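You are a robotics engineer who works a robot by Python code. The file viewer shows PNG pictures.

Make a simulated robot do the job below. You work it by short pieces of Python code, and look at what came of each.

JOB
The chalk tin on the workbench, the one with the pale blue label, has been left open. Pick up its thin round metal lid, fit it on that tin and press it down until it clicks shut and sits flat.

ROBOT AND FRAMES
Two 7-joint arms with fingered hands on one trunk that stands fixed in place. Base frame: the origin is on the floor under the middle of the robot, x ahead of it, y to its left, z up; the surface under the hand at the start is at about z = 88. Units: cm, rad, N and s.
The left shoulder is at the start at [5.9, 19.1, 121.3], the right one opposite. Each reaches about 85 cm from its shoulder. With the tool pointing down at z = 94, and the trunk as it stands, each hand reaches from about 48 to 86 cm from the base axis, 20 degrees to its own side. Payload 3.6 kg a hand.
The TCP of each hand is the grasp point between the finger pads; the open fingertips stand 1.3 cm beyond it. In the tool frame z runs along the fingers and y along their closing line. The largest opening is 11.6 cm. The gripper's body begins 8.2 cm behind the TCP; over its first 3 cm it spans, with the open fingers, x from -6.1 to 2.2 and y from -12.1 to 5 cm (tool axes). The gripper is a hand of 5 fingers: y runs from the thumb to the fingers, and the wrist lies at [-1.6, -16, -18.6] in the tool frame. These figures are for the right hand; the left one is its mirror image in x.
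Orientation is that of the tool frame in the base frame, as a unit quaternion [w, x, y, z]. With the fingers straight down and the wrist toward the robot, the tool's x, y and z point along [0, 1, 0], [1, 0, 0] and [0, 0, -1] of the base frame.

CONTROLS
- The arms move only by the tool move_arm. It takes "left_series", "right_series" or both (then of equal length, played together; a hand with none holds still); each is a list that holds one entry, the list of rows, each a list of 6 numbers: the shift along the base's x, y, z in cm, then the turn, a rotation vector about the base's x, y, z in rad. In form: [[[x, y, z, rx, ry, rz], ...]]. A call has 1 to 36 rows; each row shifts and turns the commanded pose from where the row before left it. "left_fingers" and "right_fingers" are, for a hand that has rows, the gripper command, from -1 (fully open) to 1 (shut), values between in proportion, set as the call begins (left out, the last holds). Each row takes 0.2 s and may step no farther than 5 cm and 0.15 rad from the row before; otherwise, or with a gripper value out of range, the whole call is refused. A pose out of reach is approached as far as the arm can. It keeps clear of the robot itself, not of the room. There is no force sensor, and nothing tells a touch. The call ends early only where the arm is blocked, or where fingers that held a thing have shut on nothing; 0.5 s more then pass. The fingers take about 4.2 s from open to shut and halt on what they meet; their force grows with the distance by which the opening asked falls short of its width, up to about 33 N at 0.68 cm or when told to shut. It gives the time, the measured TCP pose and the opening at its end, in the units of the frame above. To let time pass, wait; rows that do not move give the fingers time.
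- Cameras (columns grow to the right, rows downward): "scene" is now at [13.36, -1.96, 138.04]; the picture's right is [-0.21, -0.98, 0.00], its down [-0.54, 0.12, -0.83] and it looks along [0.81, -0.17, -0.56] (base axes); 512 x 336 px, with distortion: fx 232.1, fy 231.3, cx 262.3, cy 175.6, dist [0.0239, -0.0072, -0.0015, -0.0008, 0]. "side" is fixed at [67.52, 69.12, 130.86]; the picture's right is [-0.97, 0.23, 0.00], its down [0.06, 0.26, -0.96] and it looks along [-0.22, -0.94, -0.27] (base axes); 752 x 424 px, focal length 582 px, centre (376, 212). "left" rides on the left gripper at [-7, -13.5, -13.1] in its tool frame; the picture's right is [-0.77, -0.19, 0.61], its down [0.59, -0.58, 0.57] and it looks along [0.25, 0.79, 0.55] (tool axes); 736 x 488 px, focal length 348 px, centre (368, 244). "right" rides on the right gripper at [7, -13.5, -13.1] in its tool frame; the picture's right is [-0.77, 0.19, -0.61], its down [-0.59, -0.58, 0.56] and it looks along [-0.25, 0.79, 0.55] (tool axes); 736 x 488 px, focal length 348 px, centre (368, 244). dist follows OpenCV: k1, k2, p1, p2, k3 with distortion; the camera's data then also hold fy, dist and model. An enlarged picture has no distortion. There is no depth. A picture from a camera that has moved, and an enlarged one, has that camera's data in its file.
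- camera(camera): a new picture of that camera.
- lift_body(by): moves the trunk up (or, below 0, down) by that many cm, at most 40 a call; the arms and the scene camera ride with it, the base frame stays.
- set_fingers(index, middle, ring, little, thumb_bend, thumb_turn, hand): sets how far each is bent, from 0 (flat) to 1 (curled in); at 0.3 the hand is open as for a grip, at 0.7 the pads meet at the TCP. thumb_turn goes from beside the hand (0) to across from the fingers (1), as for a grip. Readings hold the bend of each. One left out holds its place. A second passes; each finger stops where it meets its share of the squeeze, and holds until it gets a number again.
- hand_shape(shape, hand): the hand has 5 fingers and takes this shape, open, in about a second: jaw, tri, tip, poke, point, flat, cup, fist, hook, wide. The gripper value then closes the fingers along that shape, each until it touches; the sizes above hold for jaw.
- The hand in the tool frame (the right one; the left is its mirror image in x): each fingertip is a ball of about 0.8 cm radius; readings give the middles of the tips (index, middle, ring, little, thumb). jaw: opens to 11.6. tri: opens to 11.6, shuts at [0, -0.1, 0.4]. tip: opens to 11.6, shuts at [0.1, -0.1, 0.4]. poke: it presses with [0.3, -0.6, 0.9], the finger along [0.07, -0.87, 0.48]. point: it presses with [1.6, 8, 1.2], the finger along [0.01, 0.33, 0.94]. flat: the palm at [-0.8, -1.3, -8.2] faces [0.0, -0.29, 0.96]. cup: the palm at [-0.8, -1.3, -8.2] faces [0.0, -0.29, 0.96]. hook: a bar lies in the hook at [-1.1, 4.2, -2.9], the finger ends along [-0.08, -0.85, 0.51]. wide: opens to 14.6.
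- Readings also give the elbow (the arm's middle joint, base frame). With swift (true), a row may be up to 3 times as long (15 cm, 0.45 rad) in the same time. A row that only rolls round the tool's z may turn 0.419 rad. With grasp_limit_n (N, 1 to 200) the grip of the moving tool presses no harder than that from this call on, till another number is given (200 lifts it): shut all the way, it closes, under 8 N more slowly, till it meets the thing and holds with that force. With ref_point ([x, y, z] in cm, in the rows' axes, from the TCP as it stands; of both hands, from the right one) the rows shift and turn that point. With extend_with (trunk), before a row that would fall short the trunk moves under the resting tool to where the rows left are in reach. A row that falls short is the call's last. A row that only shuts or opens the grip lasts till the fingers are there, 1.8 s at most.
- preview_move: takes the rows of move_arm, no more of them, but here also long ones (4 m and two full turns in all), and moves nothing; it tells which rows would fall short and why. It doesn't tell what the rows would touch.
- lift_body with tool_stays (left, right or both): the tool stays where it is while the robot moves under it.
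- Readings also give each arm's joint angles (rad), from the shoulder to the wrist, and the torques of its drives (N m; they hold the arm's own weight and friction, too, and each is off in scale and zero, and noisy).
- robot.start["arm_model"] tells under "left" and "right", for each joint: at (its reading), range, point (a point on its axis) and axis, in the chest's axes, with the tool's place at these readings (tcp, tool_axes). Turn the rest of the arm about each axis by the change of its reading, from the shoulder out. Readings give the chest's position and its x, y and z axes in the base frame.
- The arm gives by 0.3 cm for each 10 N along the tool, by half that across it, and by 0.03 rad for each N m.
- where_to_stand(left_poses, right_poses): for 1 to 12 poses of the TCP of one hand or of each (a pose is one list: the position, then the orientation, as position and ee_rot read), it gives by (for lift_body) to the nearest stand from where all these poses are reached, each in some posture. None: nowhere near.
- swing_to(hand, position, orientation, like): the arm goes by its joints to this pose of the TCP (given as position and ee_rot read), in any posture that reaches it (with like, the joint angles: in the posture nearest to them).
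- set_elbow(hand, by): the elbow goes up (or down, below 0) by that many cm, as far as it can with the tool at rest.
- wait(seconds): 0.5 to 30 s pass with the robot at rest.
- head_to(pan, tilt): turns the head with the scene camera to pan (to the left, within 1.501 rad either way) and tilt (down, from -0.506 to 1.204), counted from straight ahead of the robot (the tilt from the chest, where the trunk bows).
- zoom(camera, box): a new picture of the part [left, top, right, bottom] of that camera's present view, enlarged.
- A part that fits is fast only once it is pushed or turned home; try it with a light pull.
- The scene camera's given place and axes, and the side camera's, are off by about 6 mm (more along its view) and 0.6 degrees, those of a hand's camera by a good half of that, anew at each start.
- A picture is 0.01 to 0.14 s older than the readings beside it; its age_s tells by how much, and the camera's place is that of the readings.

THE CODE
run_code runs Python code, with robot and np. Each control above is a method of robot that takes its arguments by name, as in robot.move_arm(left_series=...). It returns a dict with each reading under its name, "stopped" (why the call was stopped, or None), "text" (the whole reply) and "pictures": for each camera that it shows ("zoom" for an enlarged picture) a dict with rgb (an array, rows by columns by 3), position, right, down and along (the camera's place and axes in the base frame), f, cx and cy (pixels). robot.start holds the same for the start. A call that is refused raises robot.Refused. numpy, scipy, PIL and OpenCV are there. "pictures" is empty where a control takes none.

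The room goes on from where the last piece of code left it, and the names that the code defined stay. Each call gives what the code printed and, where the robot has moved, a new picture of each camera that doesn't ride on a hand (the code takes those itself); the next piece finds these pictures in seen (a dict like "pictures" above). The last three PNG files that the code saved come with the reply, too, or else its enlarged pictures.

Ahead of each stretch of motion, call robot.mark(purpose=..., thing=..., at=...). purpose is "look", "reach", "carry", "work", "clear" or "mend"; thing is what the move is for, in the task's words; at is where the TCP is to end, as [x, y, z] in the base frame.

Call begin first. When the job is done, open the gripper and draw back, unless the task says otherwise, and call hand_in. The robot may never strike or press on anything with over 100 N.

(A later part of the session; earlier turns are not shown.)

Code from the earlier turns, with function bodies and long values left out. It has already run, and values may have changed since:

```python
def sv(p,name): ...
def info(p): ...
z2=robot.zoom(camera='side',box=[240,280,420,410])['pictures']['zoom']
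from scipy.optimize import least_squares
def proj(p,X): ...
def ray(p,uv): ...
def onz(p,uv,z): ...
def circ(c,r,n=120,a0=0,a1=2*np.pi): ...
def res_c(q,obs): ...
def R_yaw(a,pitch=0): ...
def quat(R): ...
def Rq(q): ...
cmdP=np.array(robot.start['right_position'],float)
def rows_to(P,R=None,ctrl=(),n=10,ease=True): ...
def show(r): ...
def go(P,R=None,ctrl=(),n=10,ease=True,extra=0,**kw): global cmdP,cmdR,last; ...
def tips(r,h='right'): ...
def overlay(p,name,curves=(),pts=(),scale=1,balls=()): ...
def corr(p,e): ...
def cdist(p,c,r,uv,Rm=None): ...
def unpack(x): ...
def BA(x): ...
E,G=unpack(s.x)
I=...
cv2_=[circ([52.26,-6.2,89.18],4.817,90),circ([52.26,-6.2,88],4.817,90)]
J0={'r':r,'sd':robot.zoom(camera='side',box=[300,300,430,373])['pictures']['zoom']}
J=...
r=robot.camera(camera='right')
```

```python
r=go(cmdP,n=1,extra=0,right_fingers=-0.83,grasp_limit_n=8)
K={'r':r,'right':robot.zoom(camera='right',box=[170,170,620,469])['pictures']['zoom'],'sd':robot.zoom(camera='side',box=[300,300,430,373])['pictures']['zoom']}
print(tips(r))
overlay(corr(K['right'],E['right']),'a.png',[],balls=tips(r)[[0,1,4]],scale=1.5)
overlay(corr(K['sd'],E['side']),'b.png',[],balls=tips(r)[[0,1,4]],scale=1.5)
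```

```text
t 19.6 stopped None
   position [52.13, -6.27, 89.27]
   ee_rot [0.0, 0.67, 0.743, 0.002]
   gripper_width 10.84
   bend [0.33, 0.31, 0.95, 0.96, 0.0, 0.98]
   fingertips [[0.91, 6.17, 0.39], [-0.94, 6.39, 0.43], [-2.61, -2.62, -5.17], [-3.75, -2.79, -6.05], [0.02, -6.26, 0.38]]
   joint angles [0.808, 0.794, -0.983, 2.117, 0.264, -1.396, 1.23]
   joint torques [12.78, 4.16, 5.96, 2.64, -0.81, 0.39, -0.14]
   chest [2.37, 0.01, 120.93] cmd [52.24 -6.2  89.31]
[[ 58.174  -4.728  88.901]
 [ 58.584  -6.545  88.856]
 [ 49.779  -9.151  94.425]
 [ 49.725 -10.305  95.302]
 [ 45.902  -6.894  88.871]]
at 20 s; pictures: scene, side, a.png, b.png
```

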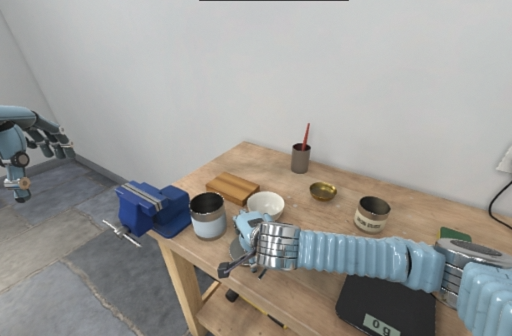

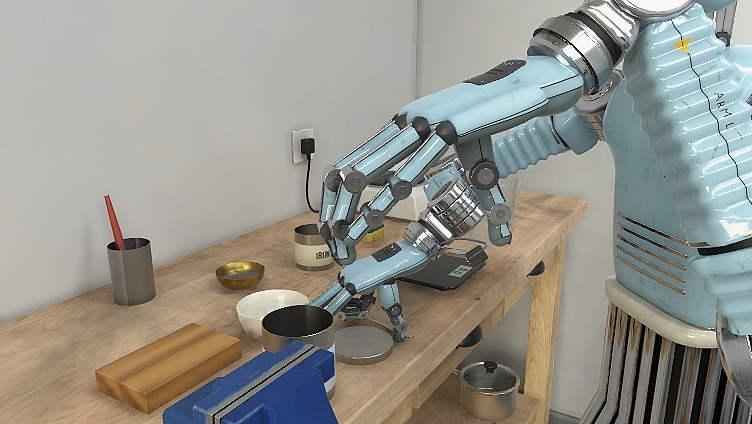

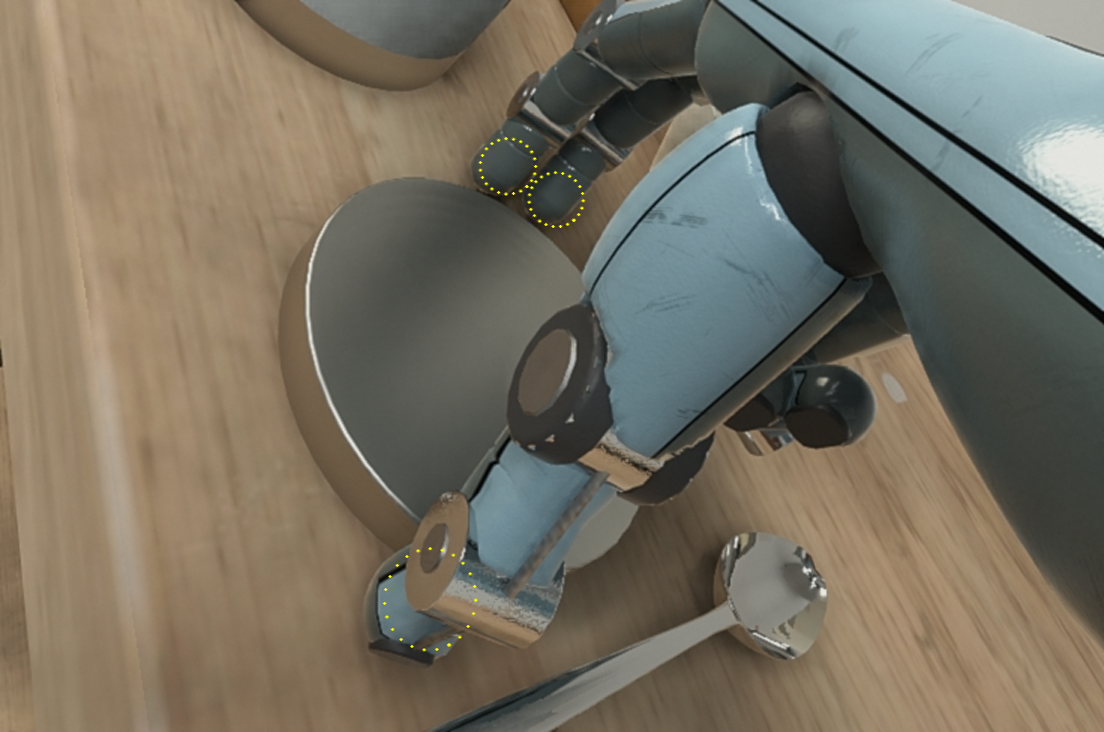

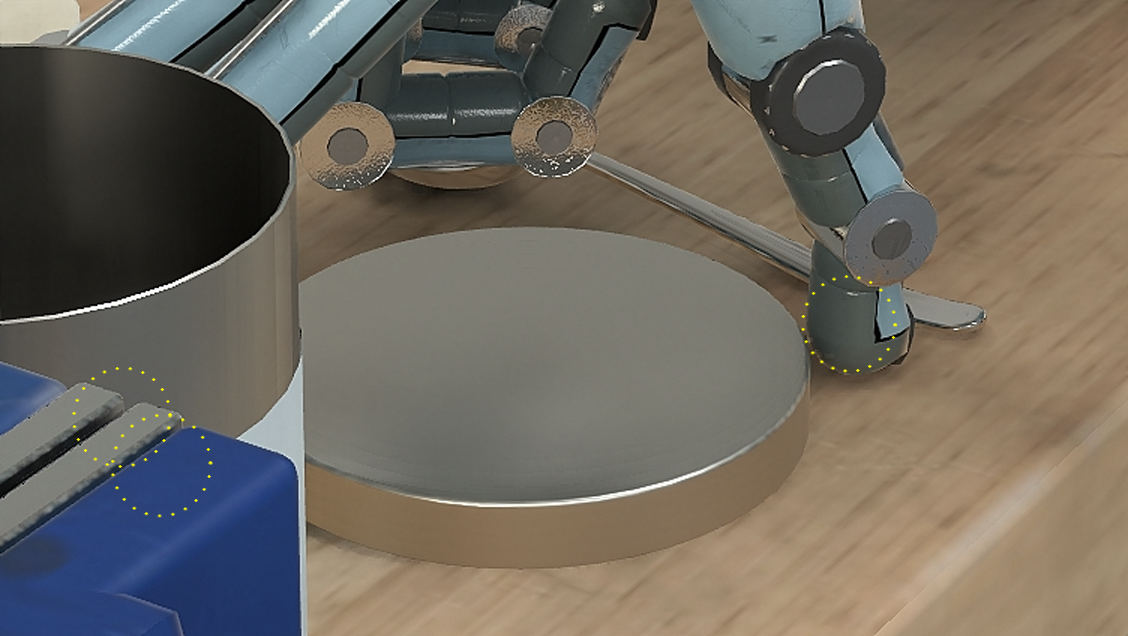

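```python
r=robot.set_fingers(index=0.44,middle=0.44,hand='right'); show(r)
M={'r':r,'right':robot.zoom(camera='right',box=[170,170,620,469])['pictures']['zoom'],'sd':robot.zoom(camera='side',box=[300,300,430,373])['pictures']['zoom']}
print(tips(r))
overlay(corr(M['right'],E['right']),'a.png',[],balls=tips(r)[[0,1,4]],scale=1.5)
overlay(corr(M['sd'],E['side']),'b.png',[],balls=tips(r)[[0,1,4]],scale=1.5)
```

```text
t 20.9 stopped None
   position [52.16, -6.17, 89.41]
   ee_rot [0.001, 0.67, 0.743, 0.004]
   gripper_width 9.73
   bend [0.39, 0.37, 0.97, 0.98, 0.37, 0.98]
   fingertips [[0.9, 5.36, 0.57], [-0.87, 5.62, 0.51], [-2.65, -2.59, -5.48], [-3.73, -2.9, -6.35], [0.0, -5.86, 0.48]]
   joint angles [0.81, 0.796, -0.981, 2.117, 0.262, -1.395, 1.232]
   joint torques [11.08, 4.85, 5.22, 2.72, -0.39, 0.11, -0.16]
   chest [2.36, 0.02, 120.93] cmd [52.24 -6.2  89.31]
[[ 57.402  -4.72   88.883]
 [ 57.843  -6.454  88.938]
 [ 49.819  -9.098  94.861]
 [ 49.617 -10.208  95.724]
 [ 46.335  -6.772  88.887]]
at 21 s; pictures: scene, side, a.png, b.png
```

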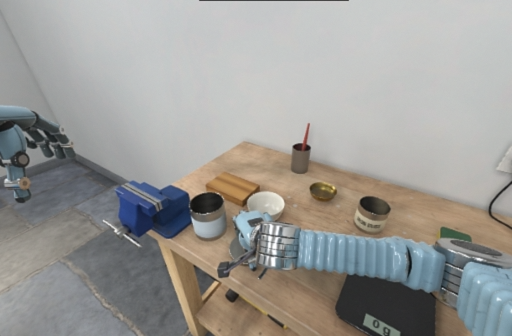

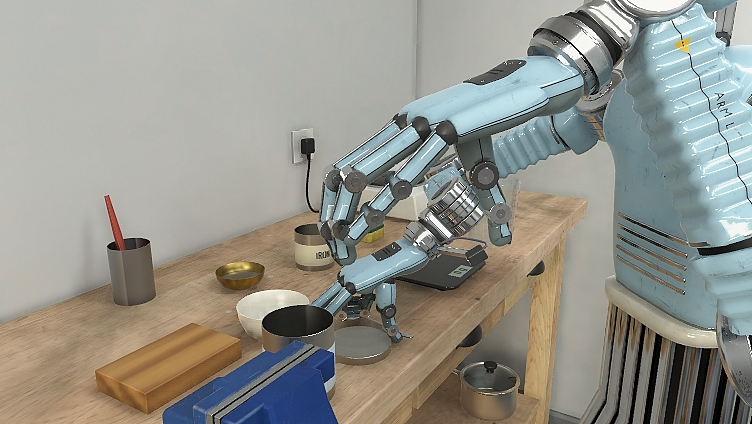

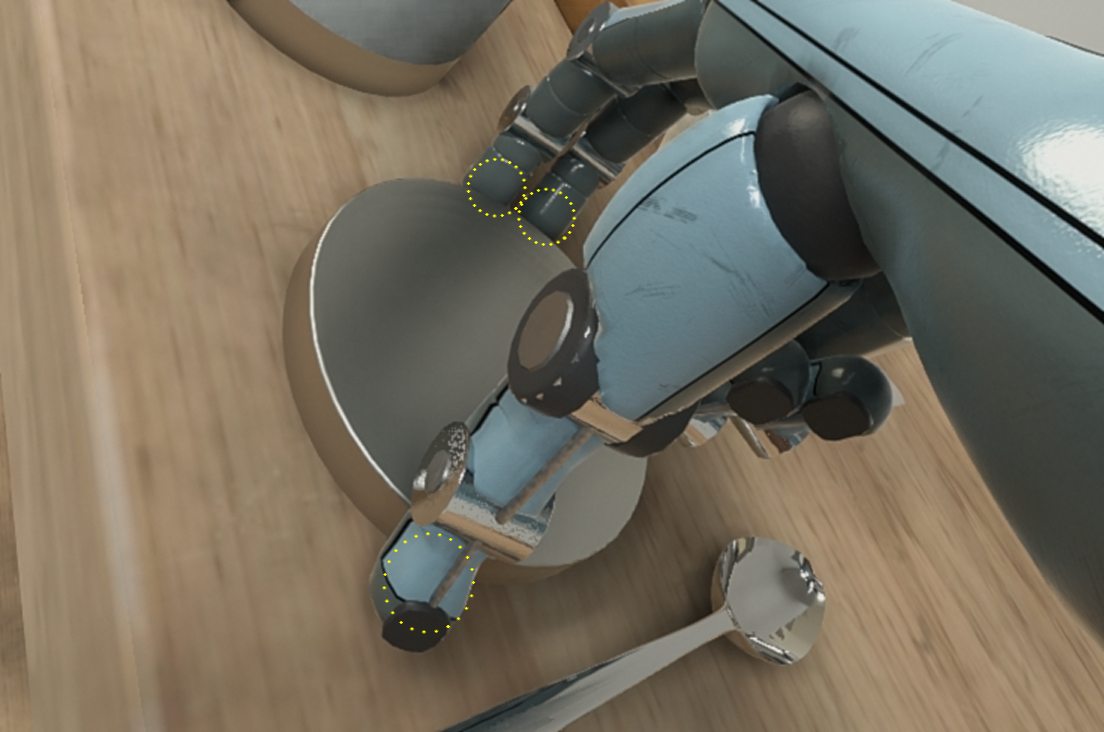

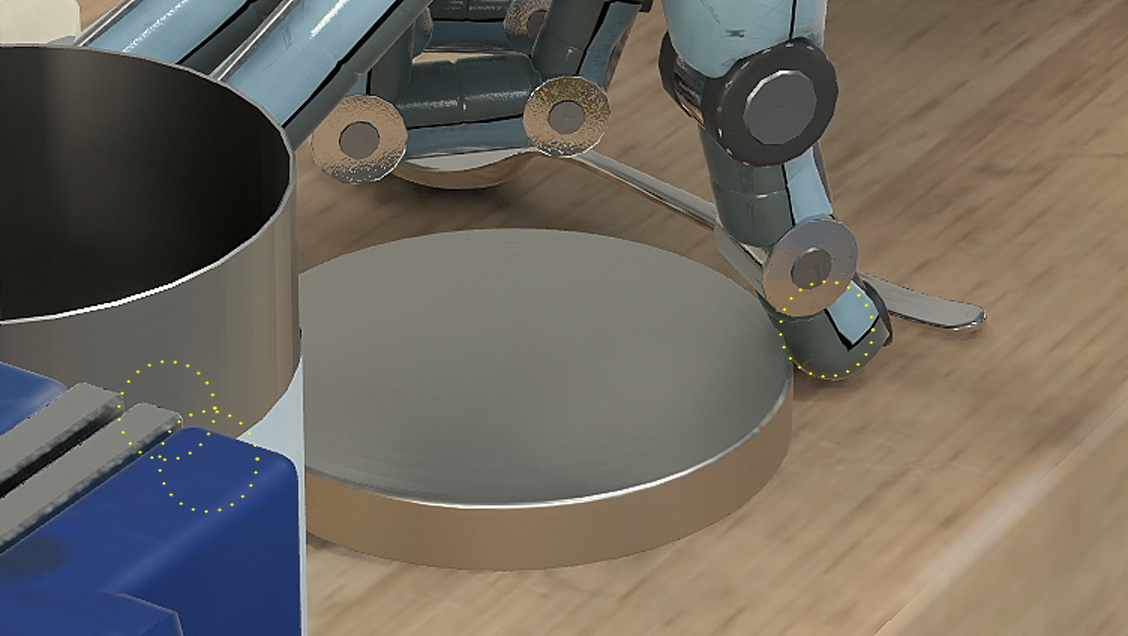

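```python
def look(r,tag=None,curves=[],box=[300,300,430,373]):
    X={'r':r,'right':robot.zoom(camera='right',box=[170,170,620,469])['pictures']['zoom'],'sd':robot.zoom(camera='side',box=box)['pictures']['zoom']}
    print(tips(r))
    overlay(corr(X['right'],E['right']),'a.png',curves,balls=tips(r)[[0,1,4]],scale=1.5)
    overlay(corr(X['sd'],E['side']),'b.png',curves,balls=tips(r)[[0,1,4]],scale=1.5)
    return X
r=robot.set_fingers(thumb_bend=0.315,hand='right'); show(r)
N=look(r)
```

```text
t 22.2 stopped None
   position [52.11, -6.18, 89.39]
   ee_rot [0.002, 0.67, 0.743, 0.003]
   gripper_width 10.41
   bend [0.39, 0.37, 0.97, 0.98, 0.3, 0.98]
   fingertips [[0.9, 5.36, 0.57], [-0.87, 5.62, 0.51], [-2.65, -2.59, -5.48], [-3.73, -2.9, -6.35], [-0.11, -6.56, 0.34]]
   joint angles [0.808, 0.796, -0.981, 2.119, 0.262, -1.395, 1.23]
   joint torques [11.55, 4.48, 5.32, 2.39, -0.64, 0.14, -0.1]
   chest [2.35, 0.02, 120.93] cmd [52.24 -6.2  89.31]
[[ 57.353  -4.731  88.859]
 [ 57.793  -6.465  88.919]
 [ 49.769  -9.093  94.849]
 [ 49.566 -10.2    95.715]
 [ 45.599  -6.965  89.003]]
at 22 s; pictures: scene, side, a.png, b.png
```

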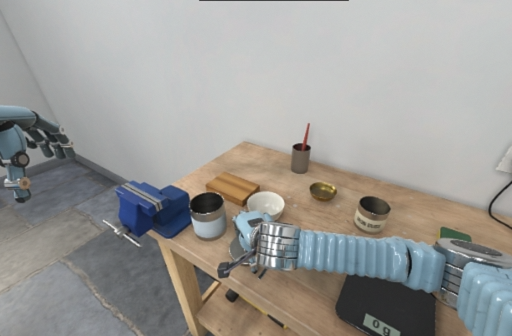

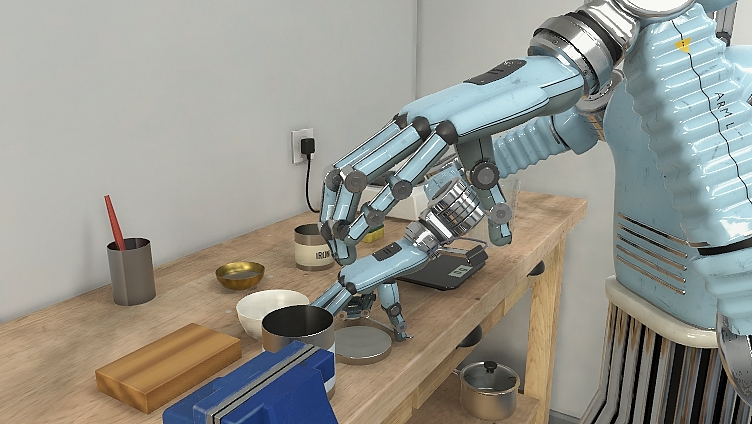

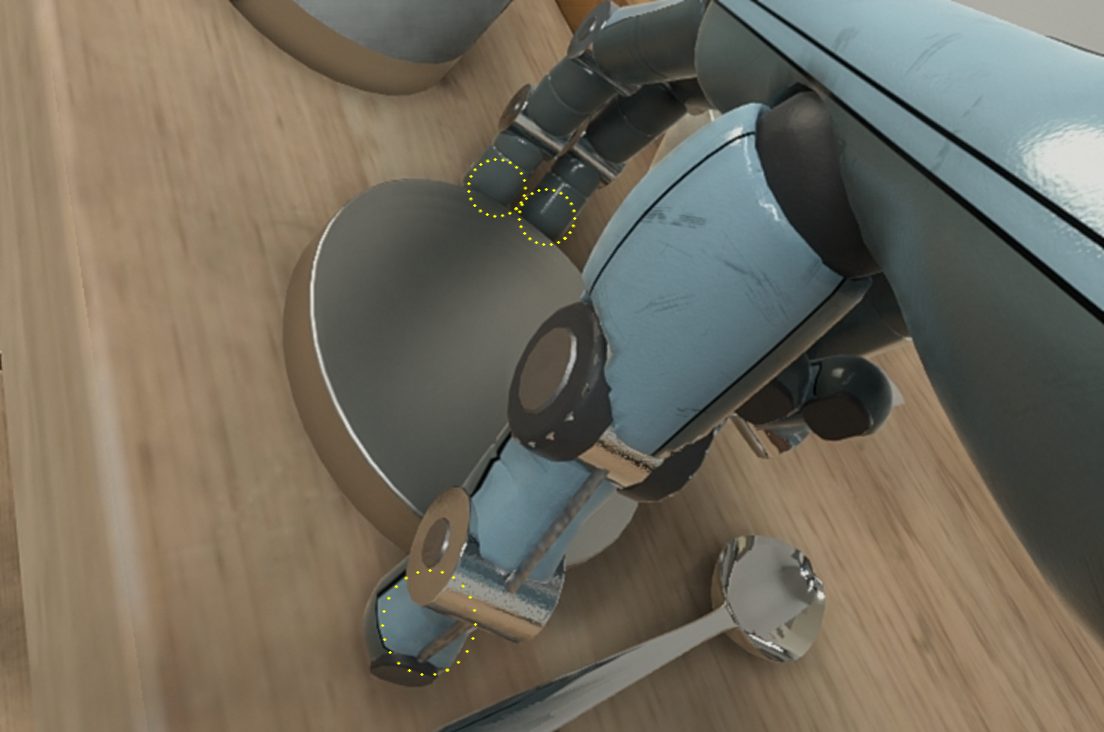

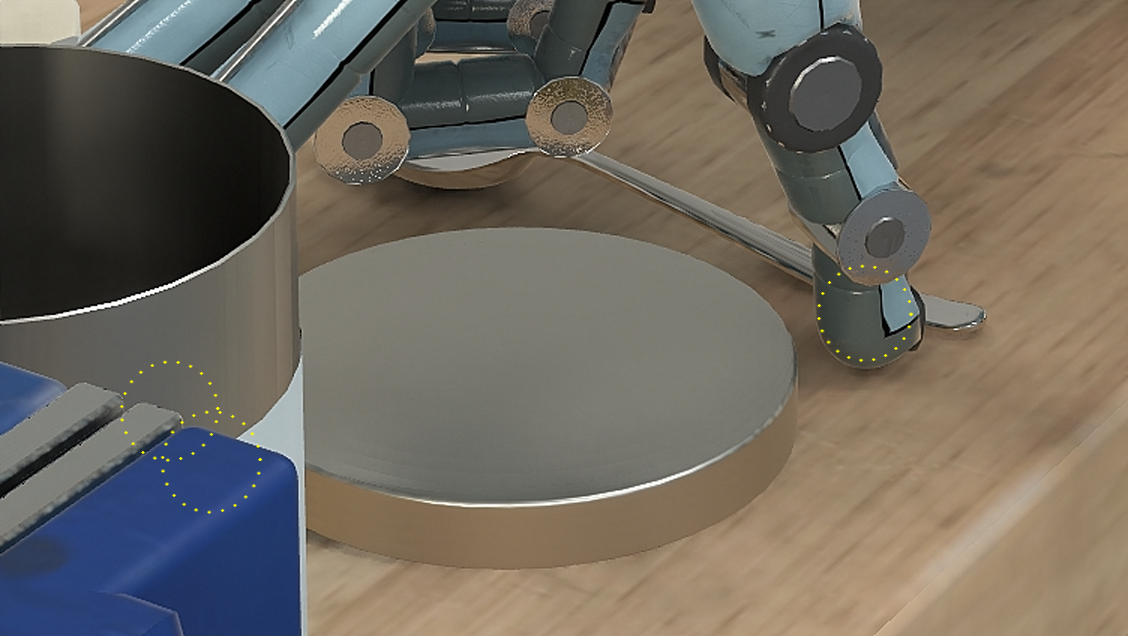

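```python
r=robot.set_fingers(index=0.47,middle=0.47,thumb_bend=0.315,hand='right'); show(r)
O=look(r)
```

```text
t 23.5 stopped None
   position [52.15, -6.18, 89.41]
   ee_rot [0.001, 0.67, 0.743, 0.004]
   gripper_width 10.6
   bend [0.4, 0.4, 0.97, 0.98, 0.37, 0.98]
   fingertips [[0.91, 5.01, 0.54], [-0.92, 5.05, 0.48], [-2.65, -2.59, -5.48], [-3.73, -2.9, -6.35], [-0.19, -7.01, 0.19]]
   joint angles [0.808, 0.796, -0.981, 2.119, 0.262, -1.395, 1.232]
   joint torques [11.2, 4.86, 5.04, 2.63, -0.45, 0.15, -0.13]
   chest [2.36, 0.01, 120.93] cmd [52.24 -6.2  89.31]
[[ 57.043  -4.756  88.91 ]
 [ 57.271  -6.573  88.963]
 [ 49.809  -9.108  94.861]
 [ 49.607 -10.218  95.724]
 [ 45.198  -7.09   89.168]]
at 24 s; pictures: scene, side, a.png, b.png
```

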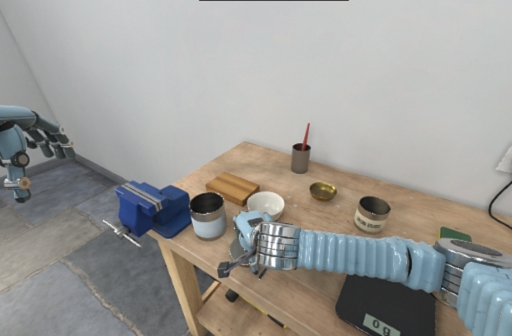

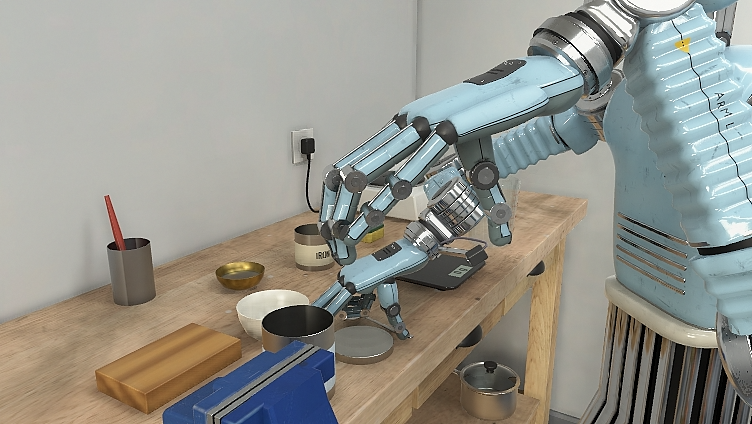

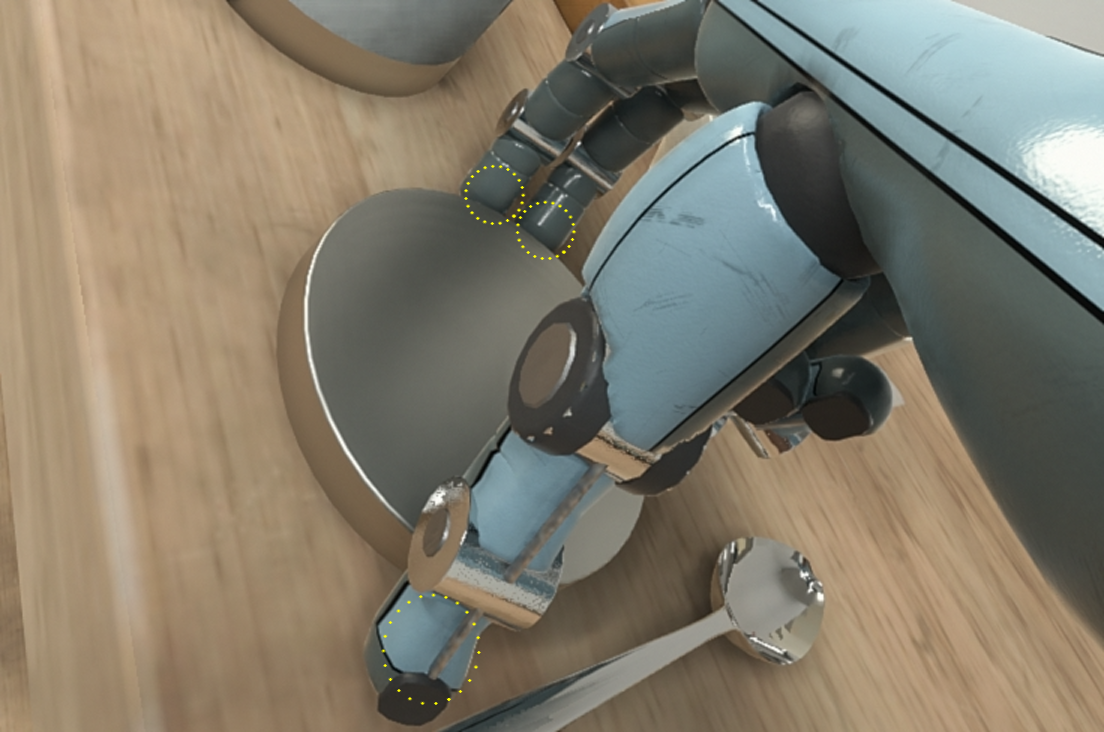

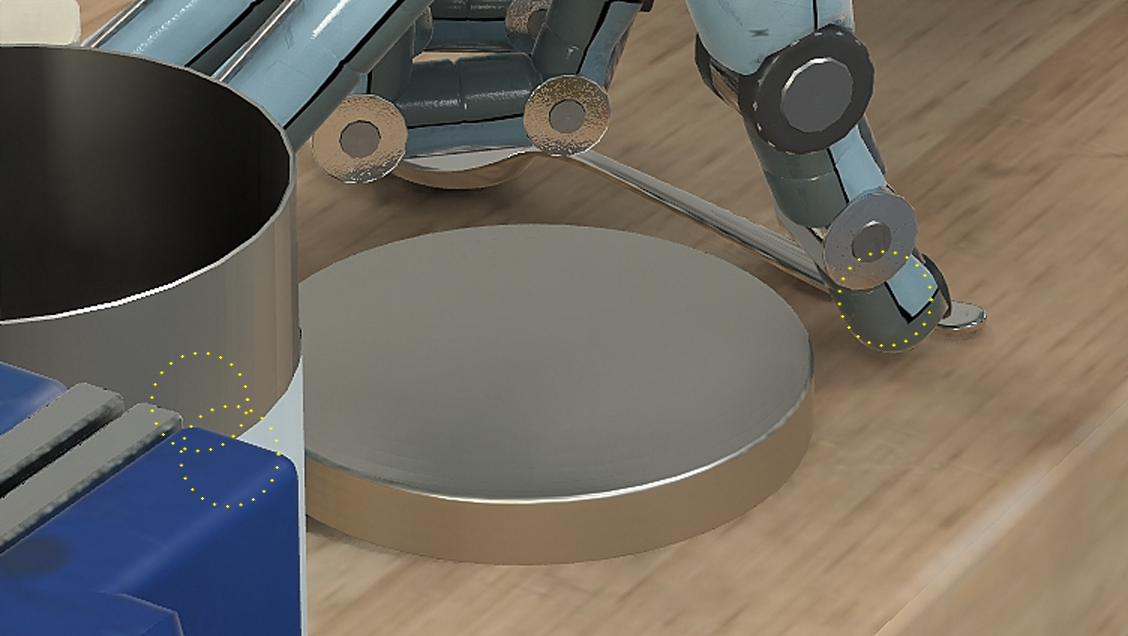

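```python
r=go(cmdP+[0,0,0.13],n=1,grasp_limit_n=10)
r=robot.set_fingers(index=0.435,middle=0.435,hand='right'); show(r)
P_=look(r)
```

```text
t 24.1 stopped None
   position [52.18, -6.2, 89.45]
   ee_rot [0.001, 0.67, 0.743, 0.004]
   gripper_width 10.9
   bend [0.41, 0.43, 0.97, 0.98, 0.37, 0.98]
   fingertips [[1.02, 5.04, 0.6], [-1.01, 4.71, 0.54], [-2.65, -2.59, -5.48], [-3.73, -2.9, -6.35], [-0.19, -7.33, 0.13]]
   joint angles [0.81, 0.798, -0.979, 2.117, 0.265, -1.393, 1.23]
   joint torques [11.79, 5.15, 5.47, 2.29, -0.53, 0.11, -0.2]
   chest [2.36, 0.02, 120.93] cmd [52.24 -6.2  89.44]
t 25.6 stopped None
   position [52.17, -6.36, 89.42]
   ee_rot [-0.001, 0.67, 0.742, 0.001]
   gripper_width 10.63
   bend [0.43, 0.42, 0.97, 0.98, 0.37, 0.98]
   fingertips [[0.99, 4.76, 0.43], [-0.94, 4.85, 0.43], [-2.65, -2.59, -5.48], [-3.73, -2.9, -6.35], [-0.19, -7.33, 0.13]]
   joint angles [0.81, 0.796, -0.979, 2.115, 0.271, -1.395, 1.229]
   joint torques [13.22, 4.1, 6.38, 2.92, -1.08, 0.42, -0.09]
   chest [2.37, 0.01, 120.93] cmd [52.24 -6.2  89.44]
[[ 56.805  -4.89   88.993]
 [ 57.09   -6.801  88.988]
 [ 49.864  -9.275  94.892]
 [ 49.665 -10.384  95.759]
 [ 44.897  -7.294  89.288]]
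at 26 s; pictures: scene, side, a.png, b.png
```

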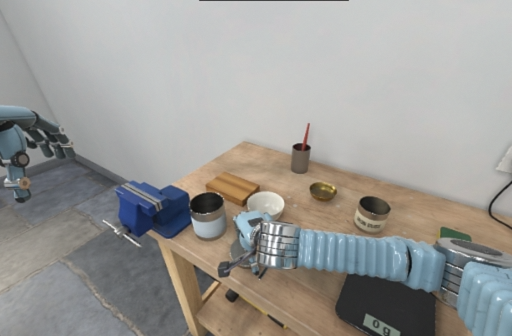

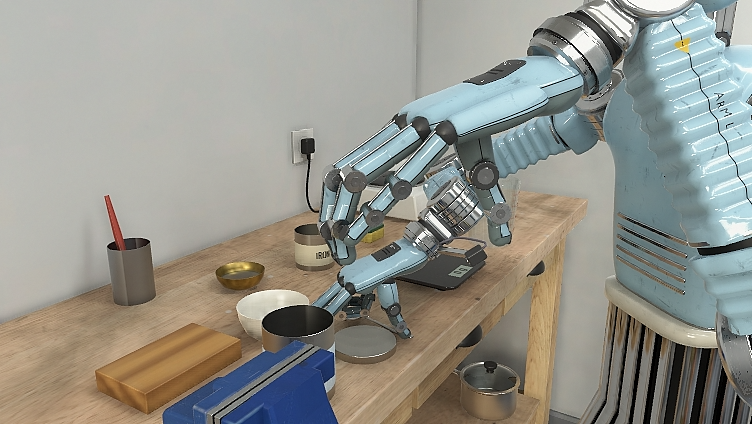

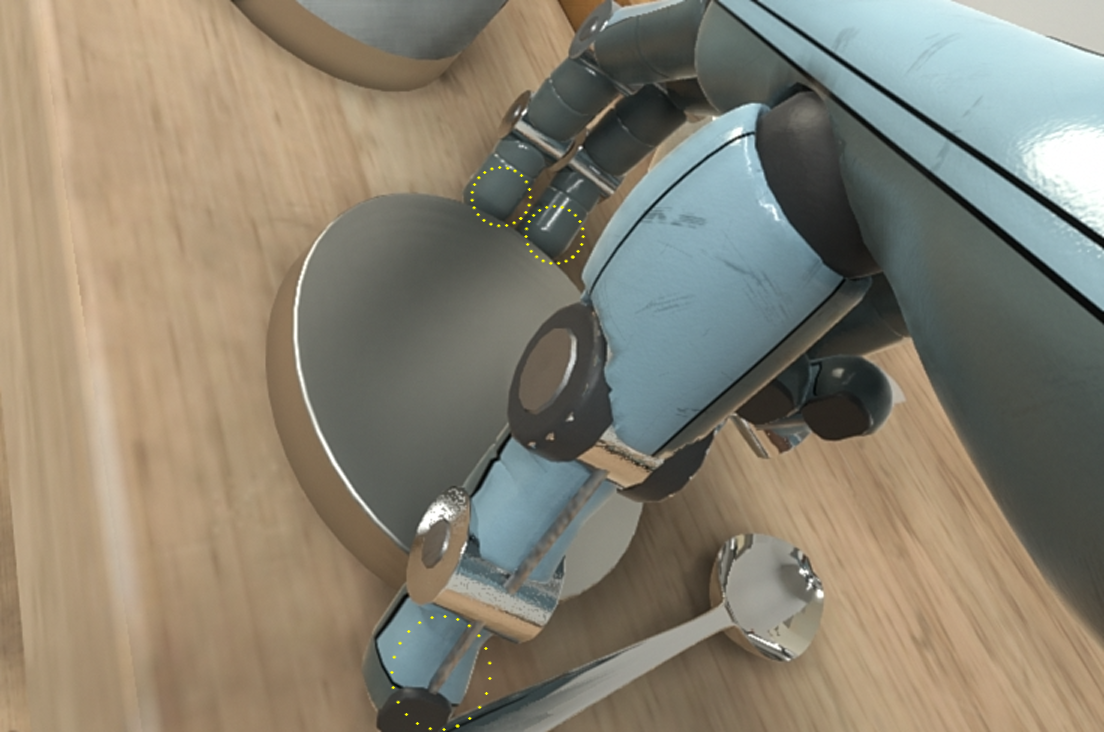

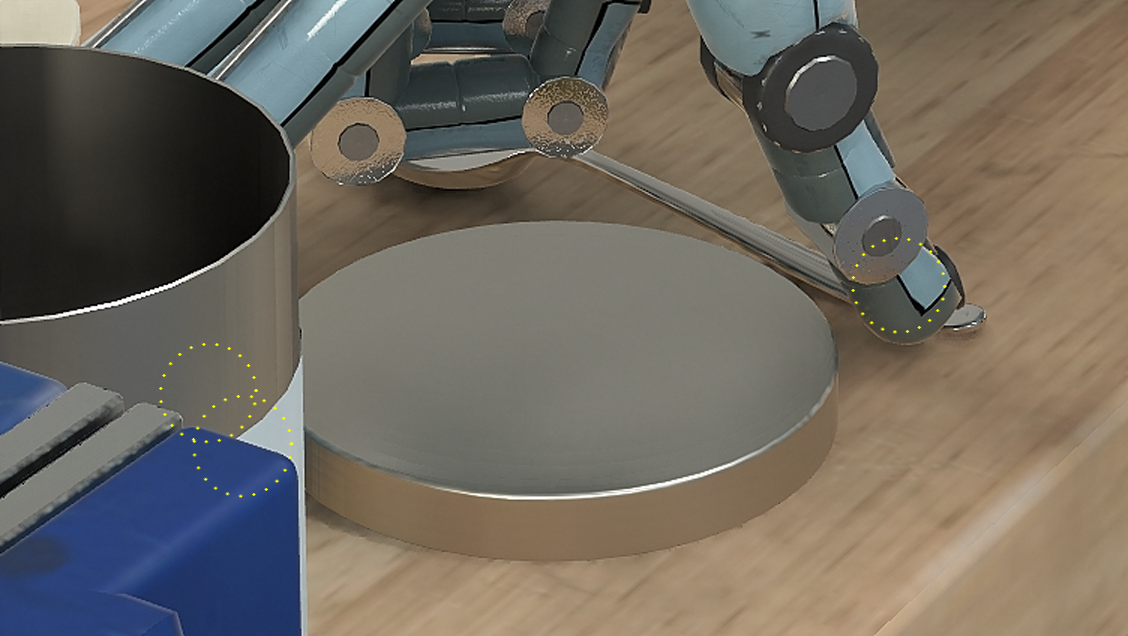

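```python
r=robot.set_fingers(thumb_bend=0.338,hand='right'); show(r)
Q_=look(r)
```

```text
t 26.9 stopped None
   position [52.19, -6.33, 89.46]
   ee_rot [0.0, 0.67, 0.742, 0.002]
   gripper_width 10.46
   bend [0.43, 0.43, 0.97, 0.98, 0.37, 0.98]
   fingertips [[0.87, 4.63, 0.5], [-0.91, 4.65, 0.51], [-2.65, -2.59, -5.48], [-3.73, -2.9, -6.35], [-0.15, -7.18, 0.2]]
   joint angles [0.81, 0.796, -0.979, 2.115, 0.269, -1.395, 1.229]
   joint torques [12.05, 5.15, 5.88, 2.92, -0.93, 0.41, -0.09]
   chest [2.37, 0.01, 120.93] cmd [52.24 -6.2  89.44]
[[ 56.709  -4.992  88.976]
 [ 56.91   -6.761  88.961]
 [ 49.868  -9.246  94.925]
 [ 49.667 -10.354  95.791]
 [ 45.063  -7.209  89.238]]
at 27 s; pictures: scene, side, a.png, b.png
```

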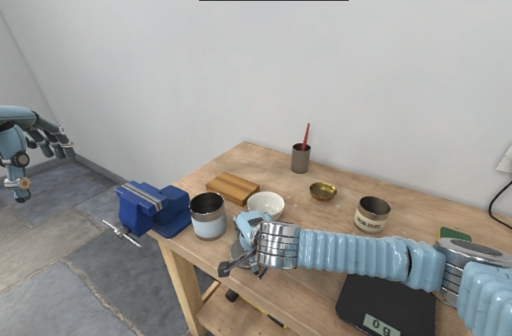

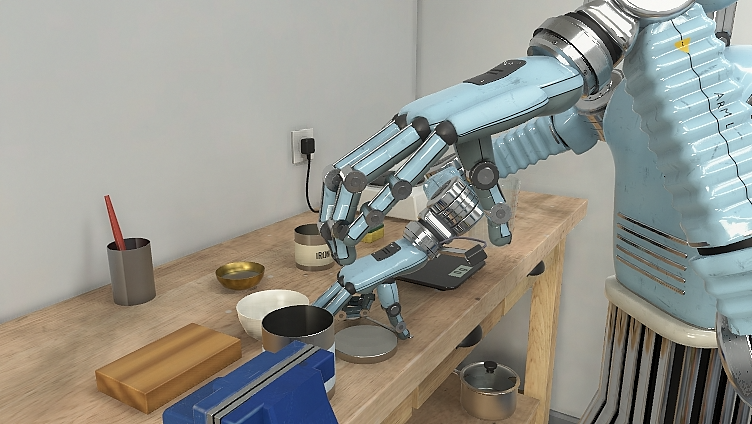

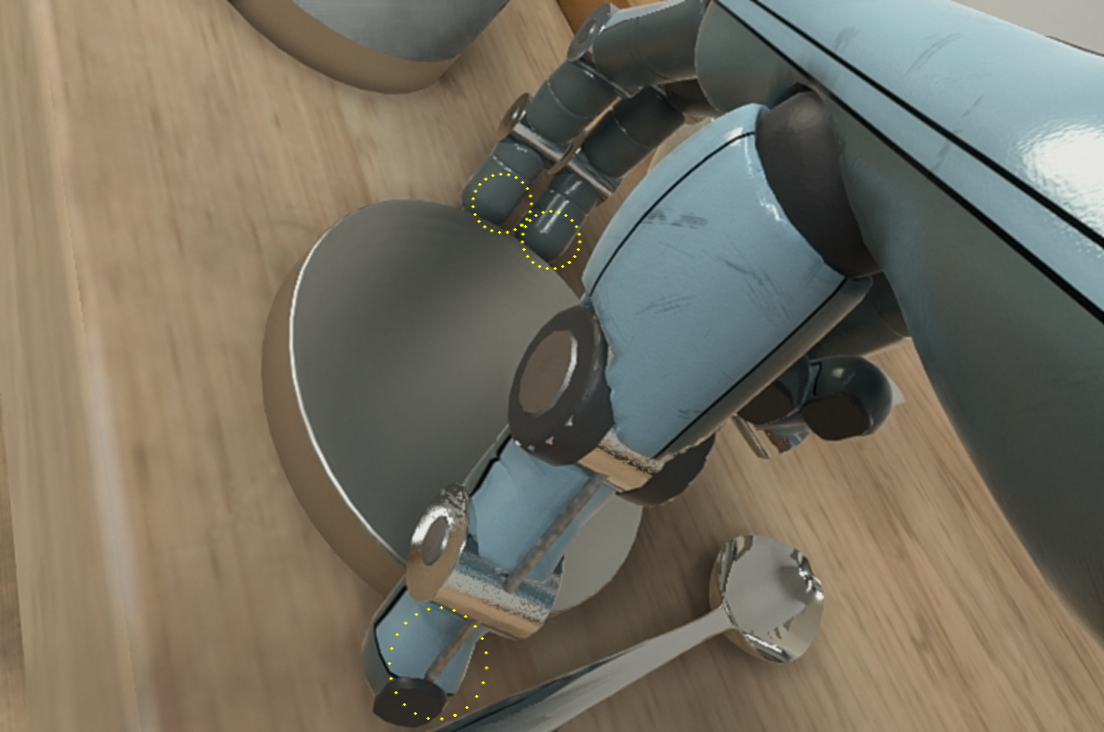

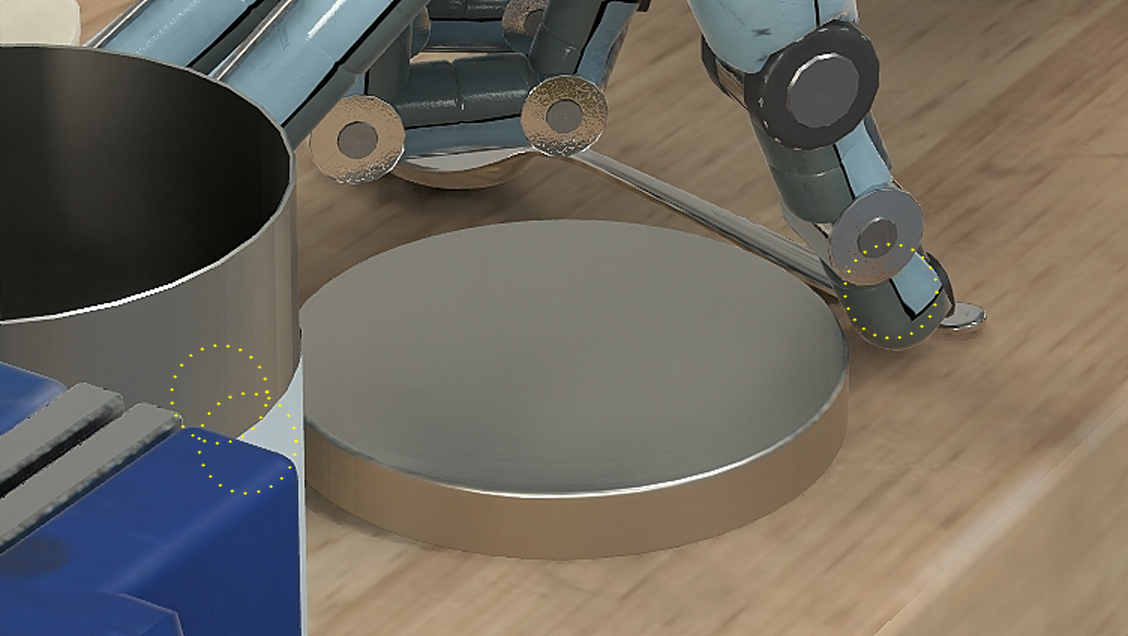

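```python
r=robot.set_fingers(index=0.462,middle=0.462,hand='right'); show(r)
r=robot.set_fingers(thumb_bend=0.313,hand='right'); show(r)
R_=look(r)
```

```text
t 28.2 stopped None
   position [52.15, -6.33, 89.43]
   ee_rot [0.0, 0.67, 0.742, 0.002]
   gripper_width 10.34
   bend [0.45, 0.46, 0.97, 0.98, 0.37, 0.98]
   fingertips [[0.85, 4.34, 0.5], [-1.08, 4.29, 0.48], [-2.65, -2.59, -5.48], [-3.73, -2.9, -6.35], [-0.18, -7.4, 0.05]]
   joint angles [0.81, 0.796, -0.979, 2.115, 0.271, -1.395, 1.229]
   joint torques [12.55, 4.94, 6.25, 2.68, -1.06, 0.35, -0.12]
   chest [2.37, 0.02, 120.93] cmd [52.24 -6.2  89.44]
t 29.5 stopped None
   position [52.17, -6.35, 89.41]
   ee_rot [0.0, 0.67, 0.742, 0.002]
   gripper_width 10.46
   bend [0.45, 0.46, 0.97, 0.98, 0.37, 0.98]
   fingertips [[0.74, 4.51, 0.39], [-1.08, 4.29, 0.48], [-2.65, -2.59, -5.48], [-3.73, -2.9, -6.35], [-0.19, -7.54, -0.02]]
   joint angles [0.81, 0.798, -0.979, 2.115, 0.269, -1.395, 1.229]
   joint torques [12.65, 4.52, 6.34, 2.78, -1.01, 0.35, -0.12]
   chest [2.38, 0.01, 120.92] cmd [52.24 -6.2  89.44]
[[ 56.582  -5.154  89.035]
 [ 56.549  -6.987  88.94 ]
 [ 49.848  -9.266  94.875]
 [ 49.647 -10.374  95.741]
 [ 44.688  -7.306  89.407]]
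at 29 s; pictures: scene, side, a.png, b.png
```

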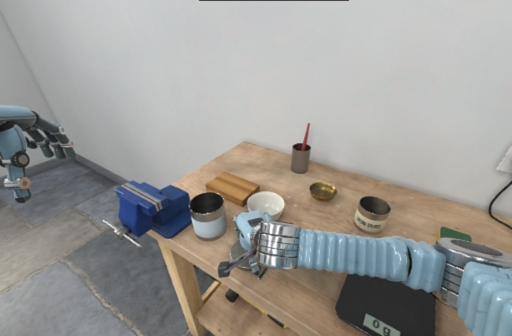

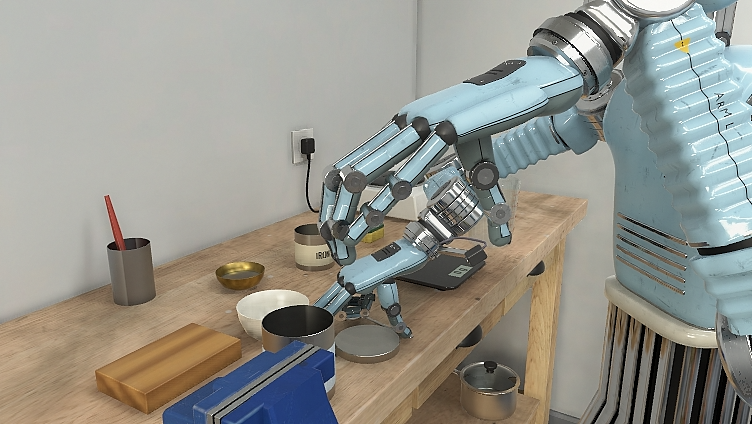

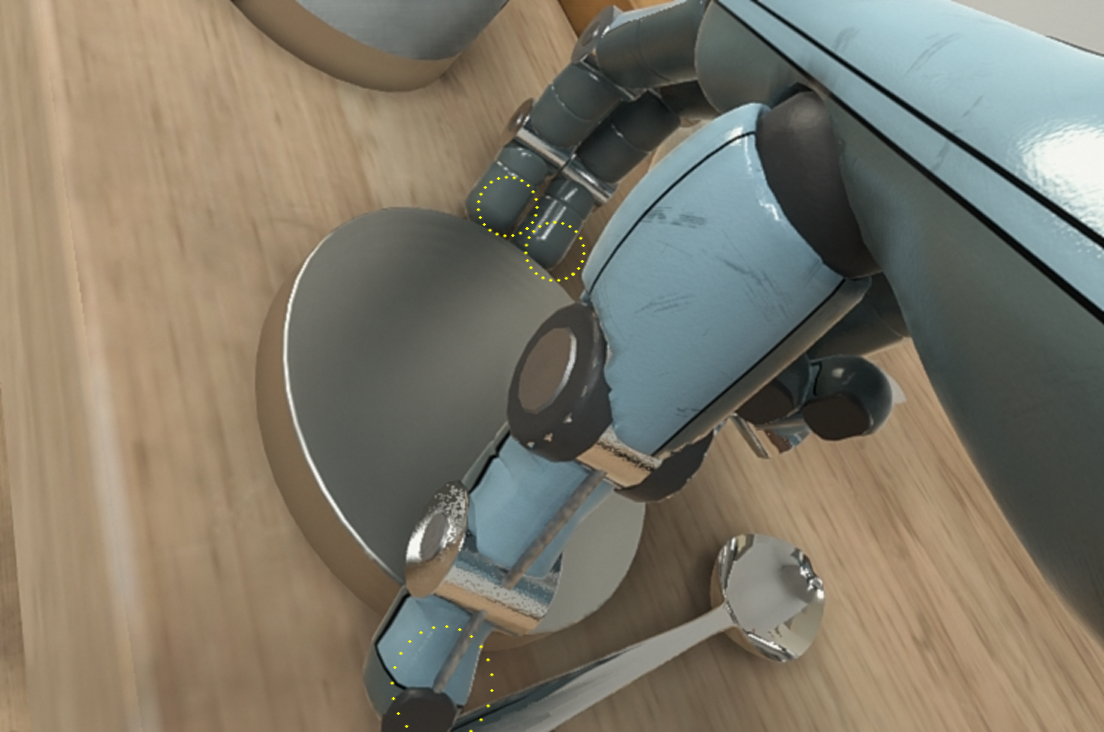

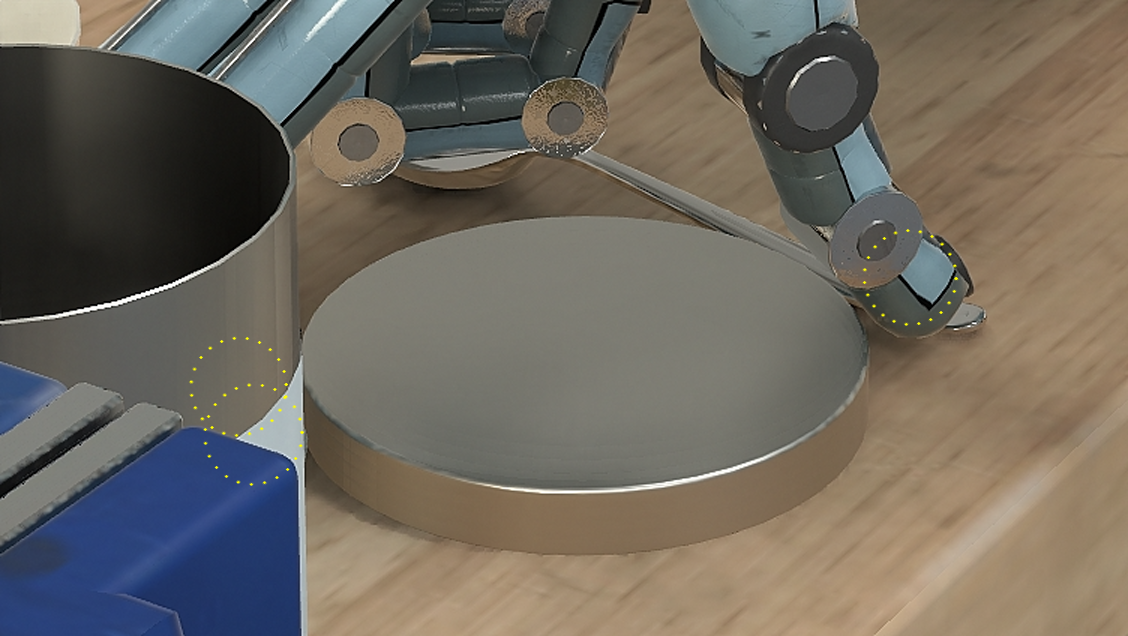

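```python
obs=[(corr(R_['right'],E['right']),np.array([(285,350),(298,275),(335,228),(400,207),(465,221),(530,258),(297,440),(340,515),(385,567),(600,606),(635,555)])/1.5),
(corr(R_['sd'],E['side']),np.array([(868,355),(585,216),(302,355),(400,247),(740,238),(400,458),(585,492),(750,466),(835,415)])/1.5)]
for o in obs:
    t=least_squares(lambda q:cdist(o[0],[q[0],q[1],89.18],4.817,o[1]),[51,-6]); print(t.x,t.fun)
def tri(obs):
    Am=np.zeros((3,3));b=np.zeros(3)
    for p,uv in obs:
        d=ray(p,uv)[0]; Pm=np.eye(3)-np.outer(d,d); Am+=Pm; b+=Pm@p['position']
    return np.linalg.solve(Am,b)
print('spoon',onz(corr(z2,E['side']),[(485,118),(560,152),(610,176),(645,185)],88.7))
print('spoon',onz(corr(R_['right'],E['right']),np.array([(712,615),(600,675),(500,720)])/1.5,88.7))
robot.mark(purpose='mend',thing='thin round metal lid',at=[51.0,-6.3,91.4])
r=go([51.0,-6.3,91.4],ctrl=[cmdP+[0,0,2]],n=4)
r=go(cmdP,n=1,right_fingers=-0.6)
S_=look(r,box=[305,295,435,368])
```

```text
[50.579 -6.376] [-0.038 -0.009 -0.025 -0.066 -0.111 -0.073  0.06  -0.037 -0.056 -0.069 -0.063]
[50.656 -6.592] [ 0.005  0.017 -0.009  0.063  0.008  0.     0.035  0.042 -0.011]
spoon [[ 49.352 -15.395  88.7  ]
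 [ 46.626 -10.963  88.7  ]
 [ 44.955  -8.061  88.7  ]
 [ 43.618  -6.838  88.7  ]]
spoon [[ 49.941 -13.821  88.7  ]
 [ 46.986 -10.947  88.7  ]
 [ 45.123  -8.977  88.7  ]]
t 30.8 stopped None
   position [50.85, -6.29, 91.18]
   ee_rot [-0.001, 0.67, 0.742, 0.001]
   gripper_width 10.09
   bend [0.46, 0.46, 0.97, 0.98, 0.36, 0.98]
   fingertips [[0.9, 4.28, 0.46], [-1.08, 4.19, 0.39], [-2.65, -2.59, -5.48], [-3.73, -2.9, -6.35], [-0.24, -7.28, 0.22]]
   joint angles [0.833, 0.822, -0.967, 2.19, 0.307, -1.457, 1.244]
   joint torques [12.64, 4.45, 6.47, 2.57, -1.26, 0.39, -0.07]
   chest [2.39, 0.01, 120.9] cmd [51.  -6.3 91.4]
t 31.3 stopped None
   position [50.86, -6.29, 91.16]
   ee_rot [-0.001, 0.67, 0.742, 0.001]
   gripper_width 9.46
   bend [0.38, 0.38, 0.95, 0.96, 0.38, 0.98]
   fingertips [[1.02, 5.21, 0.55], [-1.08, 5.42, 0.36], [-2.45, -2.67, -5.2], [-3.71, -2.93, -6.08], [0.06, -5.57, 0.37]]
   joint angles [0.833, 0.822, -0.967, 2.189, 0.307, -1.457, 1.243]
   joint torques [13.17, 4.31, 6.53, 2.91, -1.26, 0.47, -0.09]
   chest [2.39, 0.01, 120.9] cmd [51.  -6.3 91.4]
[[ 55.939  -4.744  90.614]
 [ 56.362  -6.812  90.798]
 [ 48.454  -9.014  96.353]
 [ 48.323 -10.296  97.229]
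 [ 45.313  -6.796  90.789]]
at 31 s; pictures: scene, side, a.png, b.png
```

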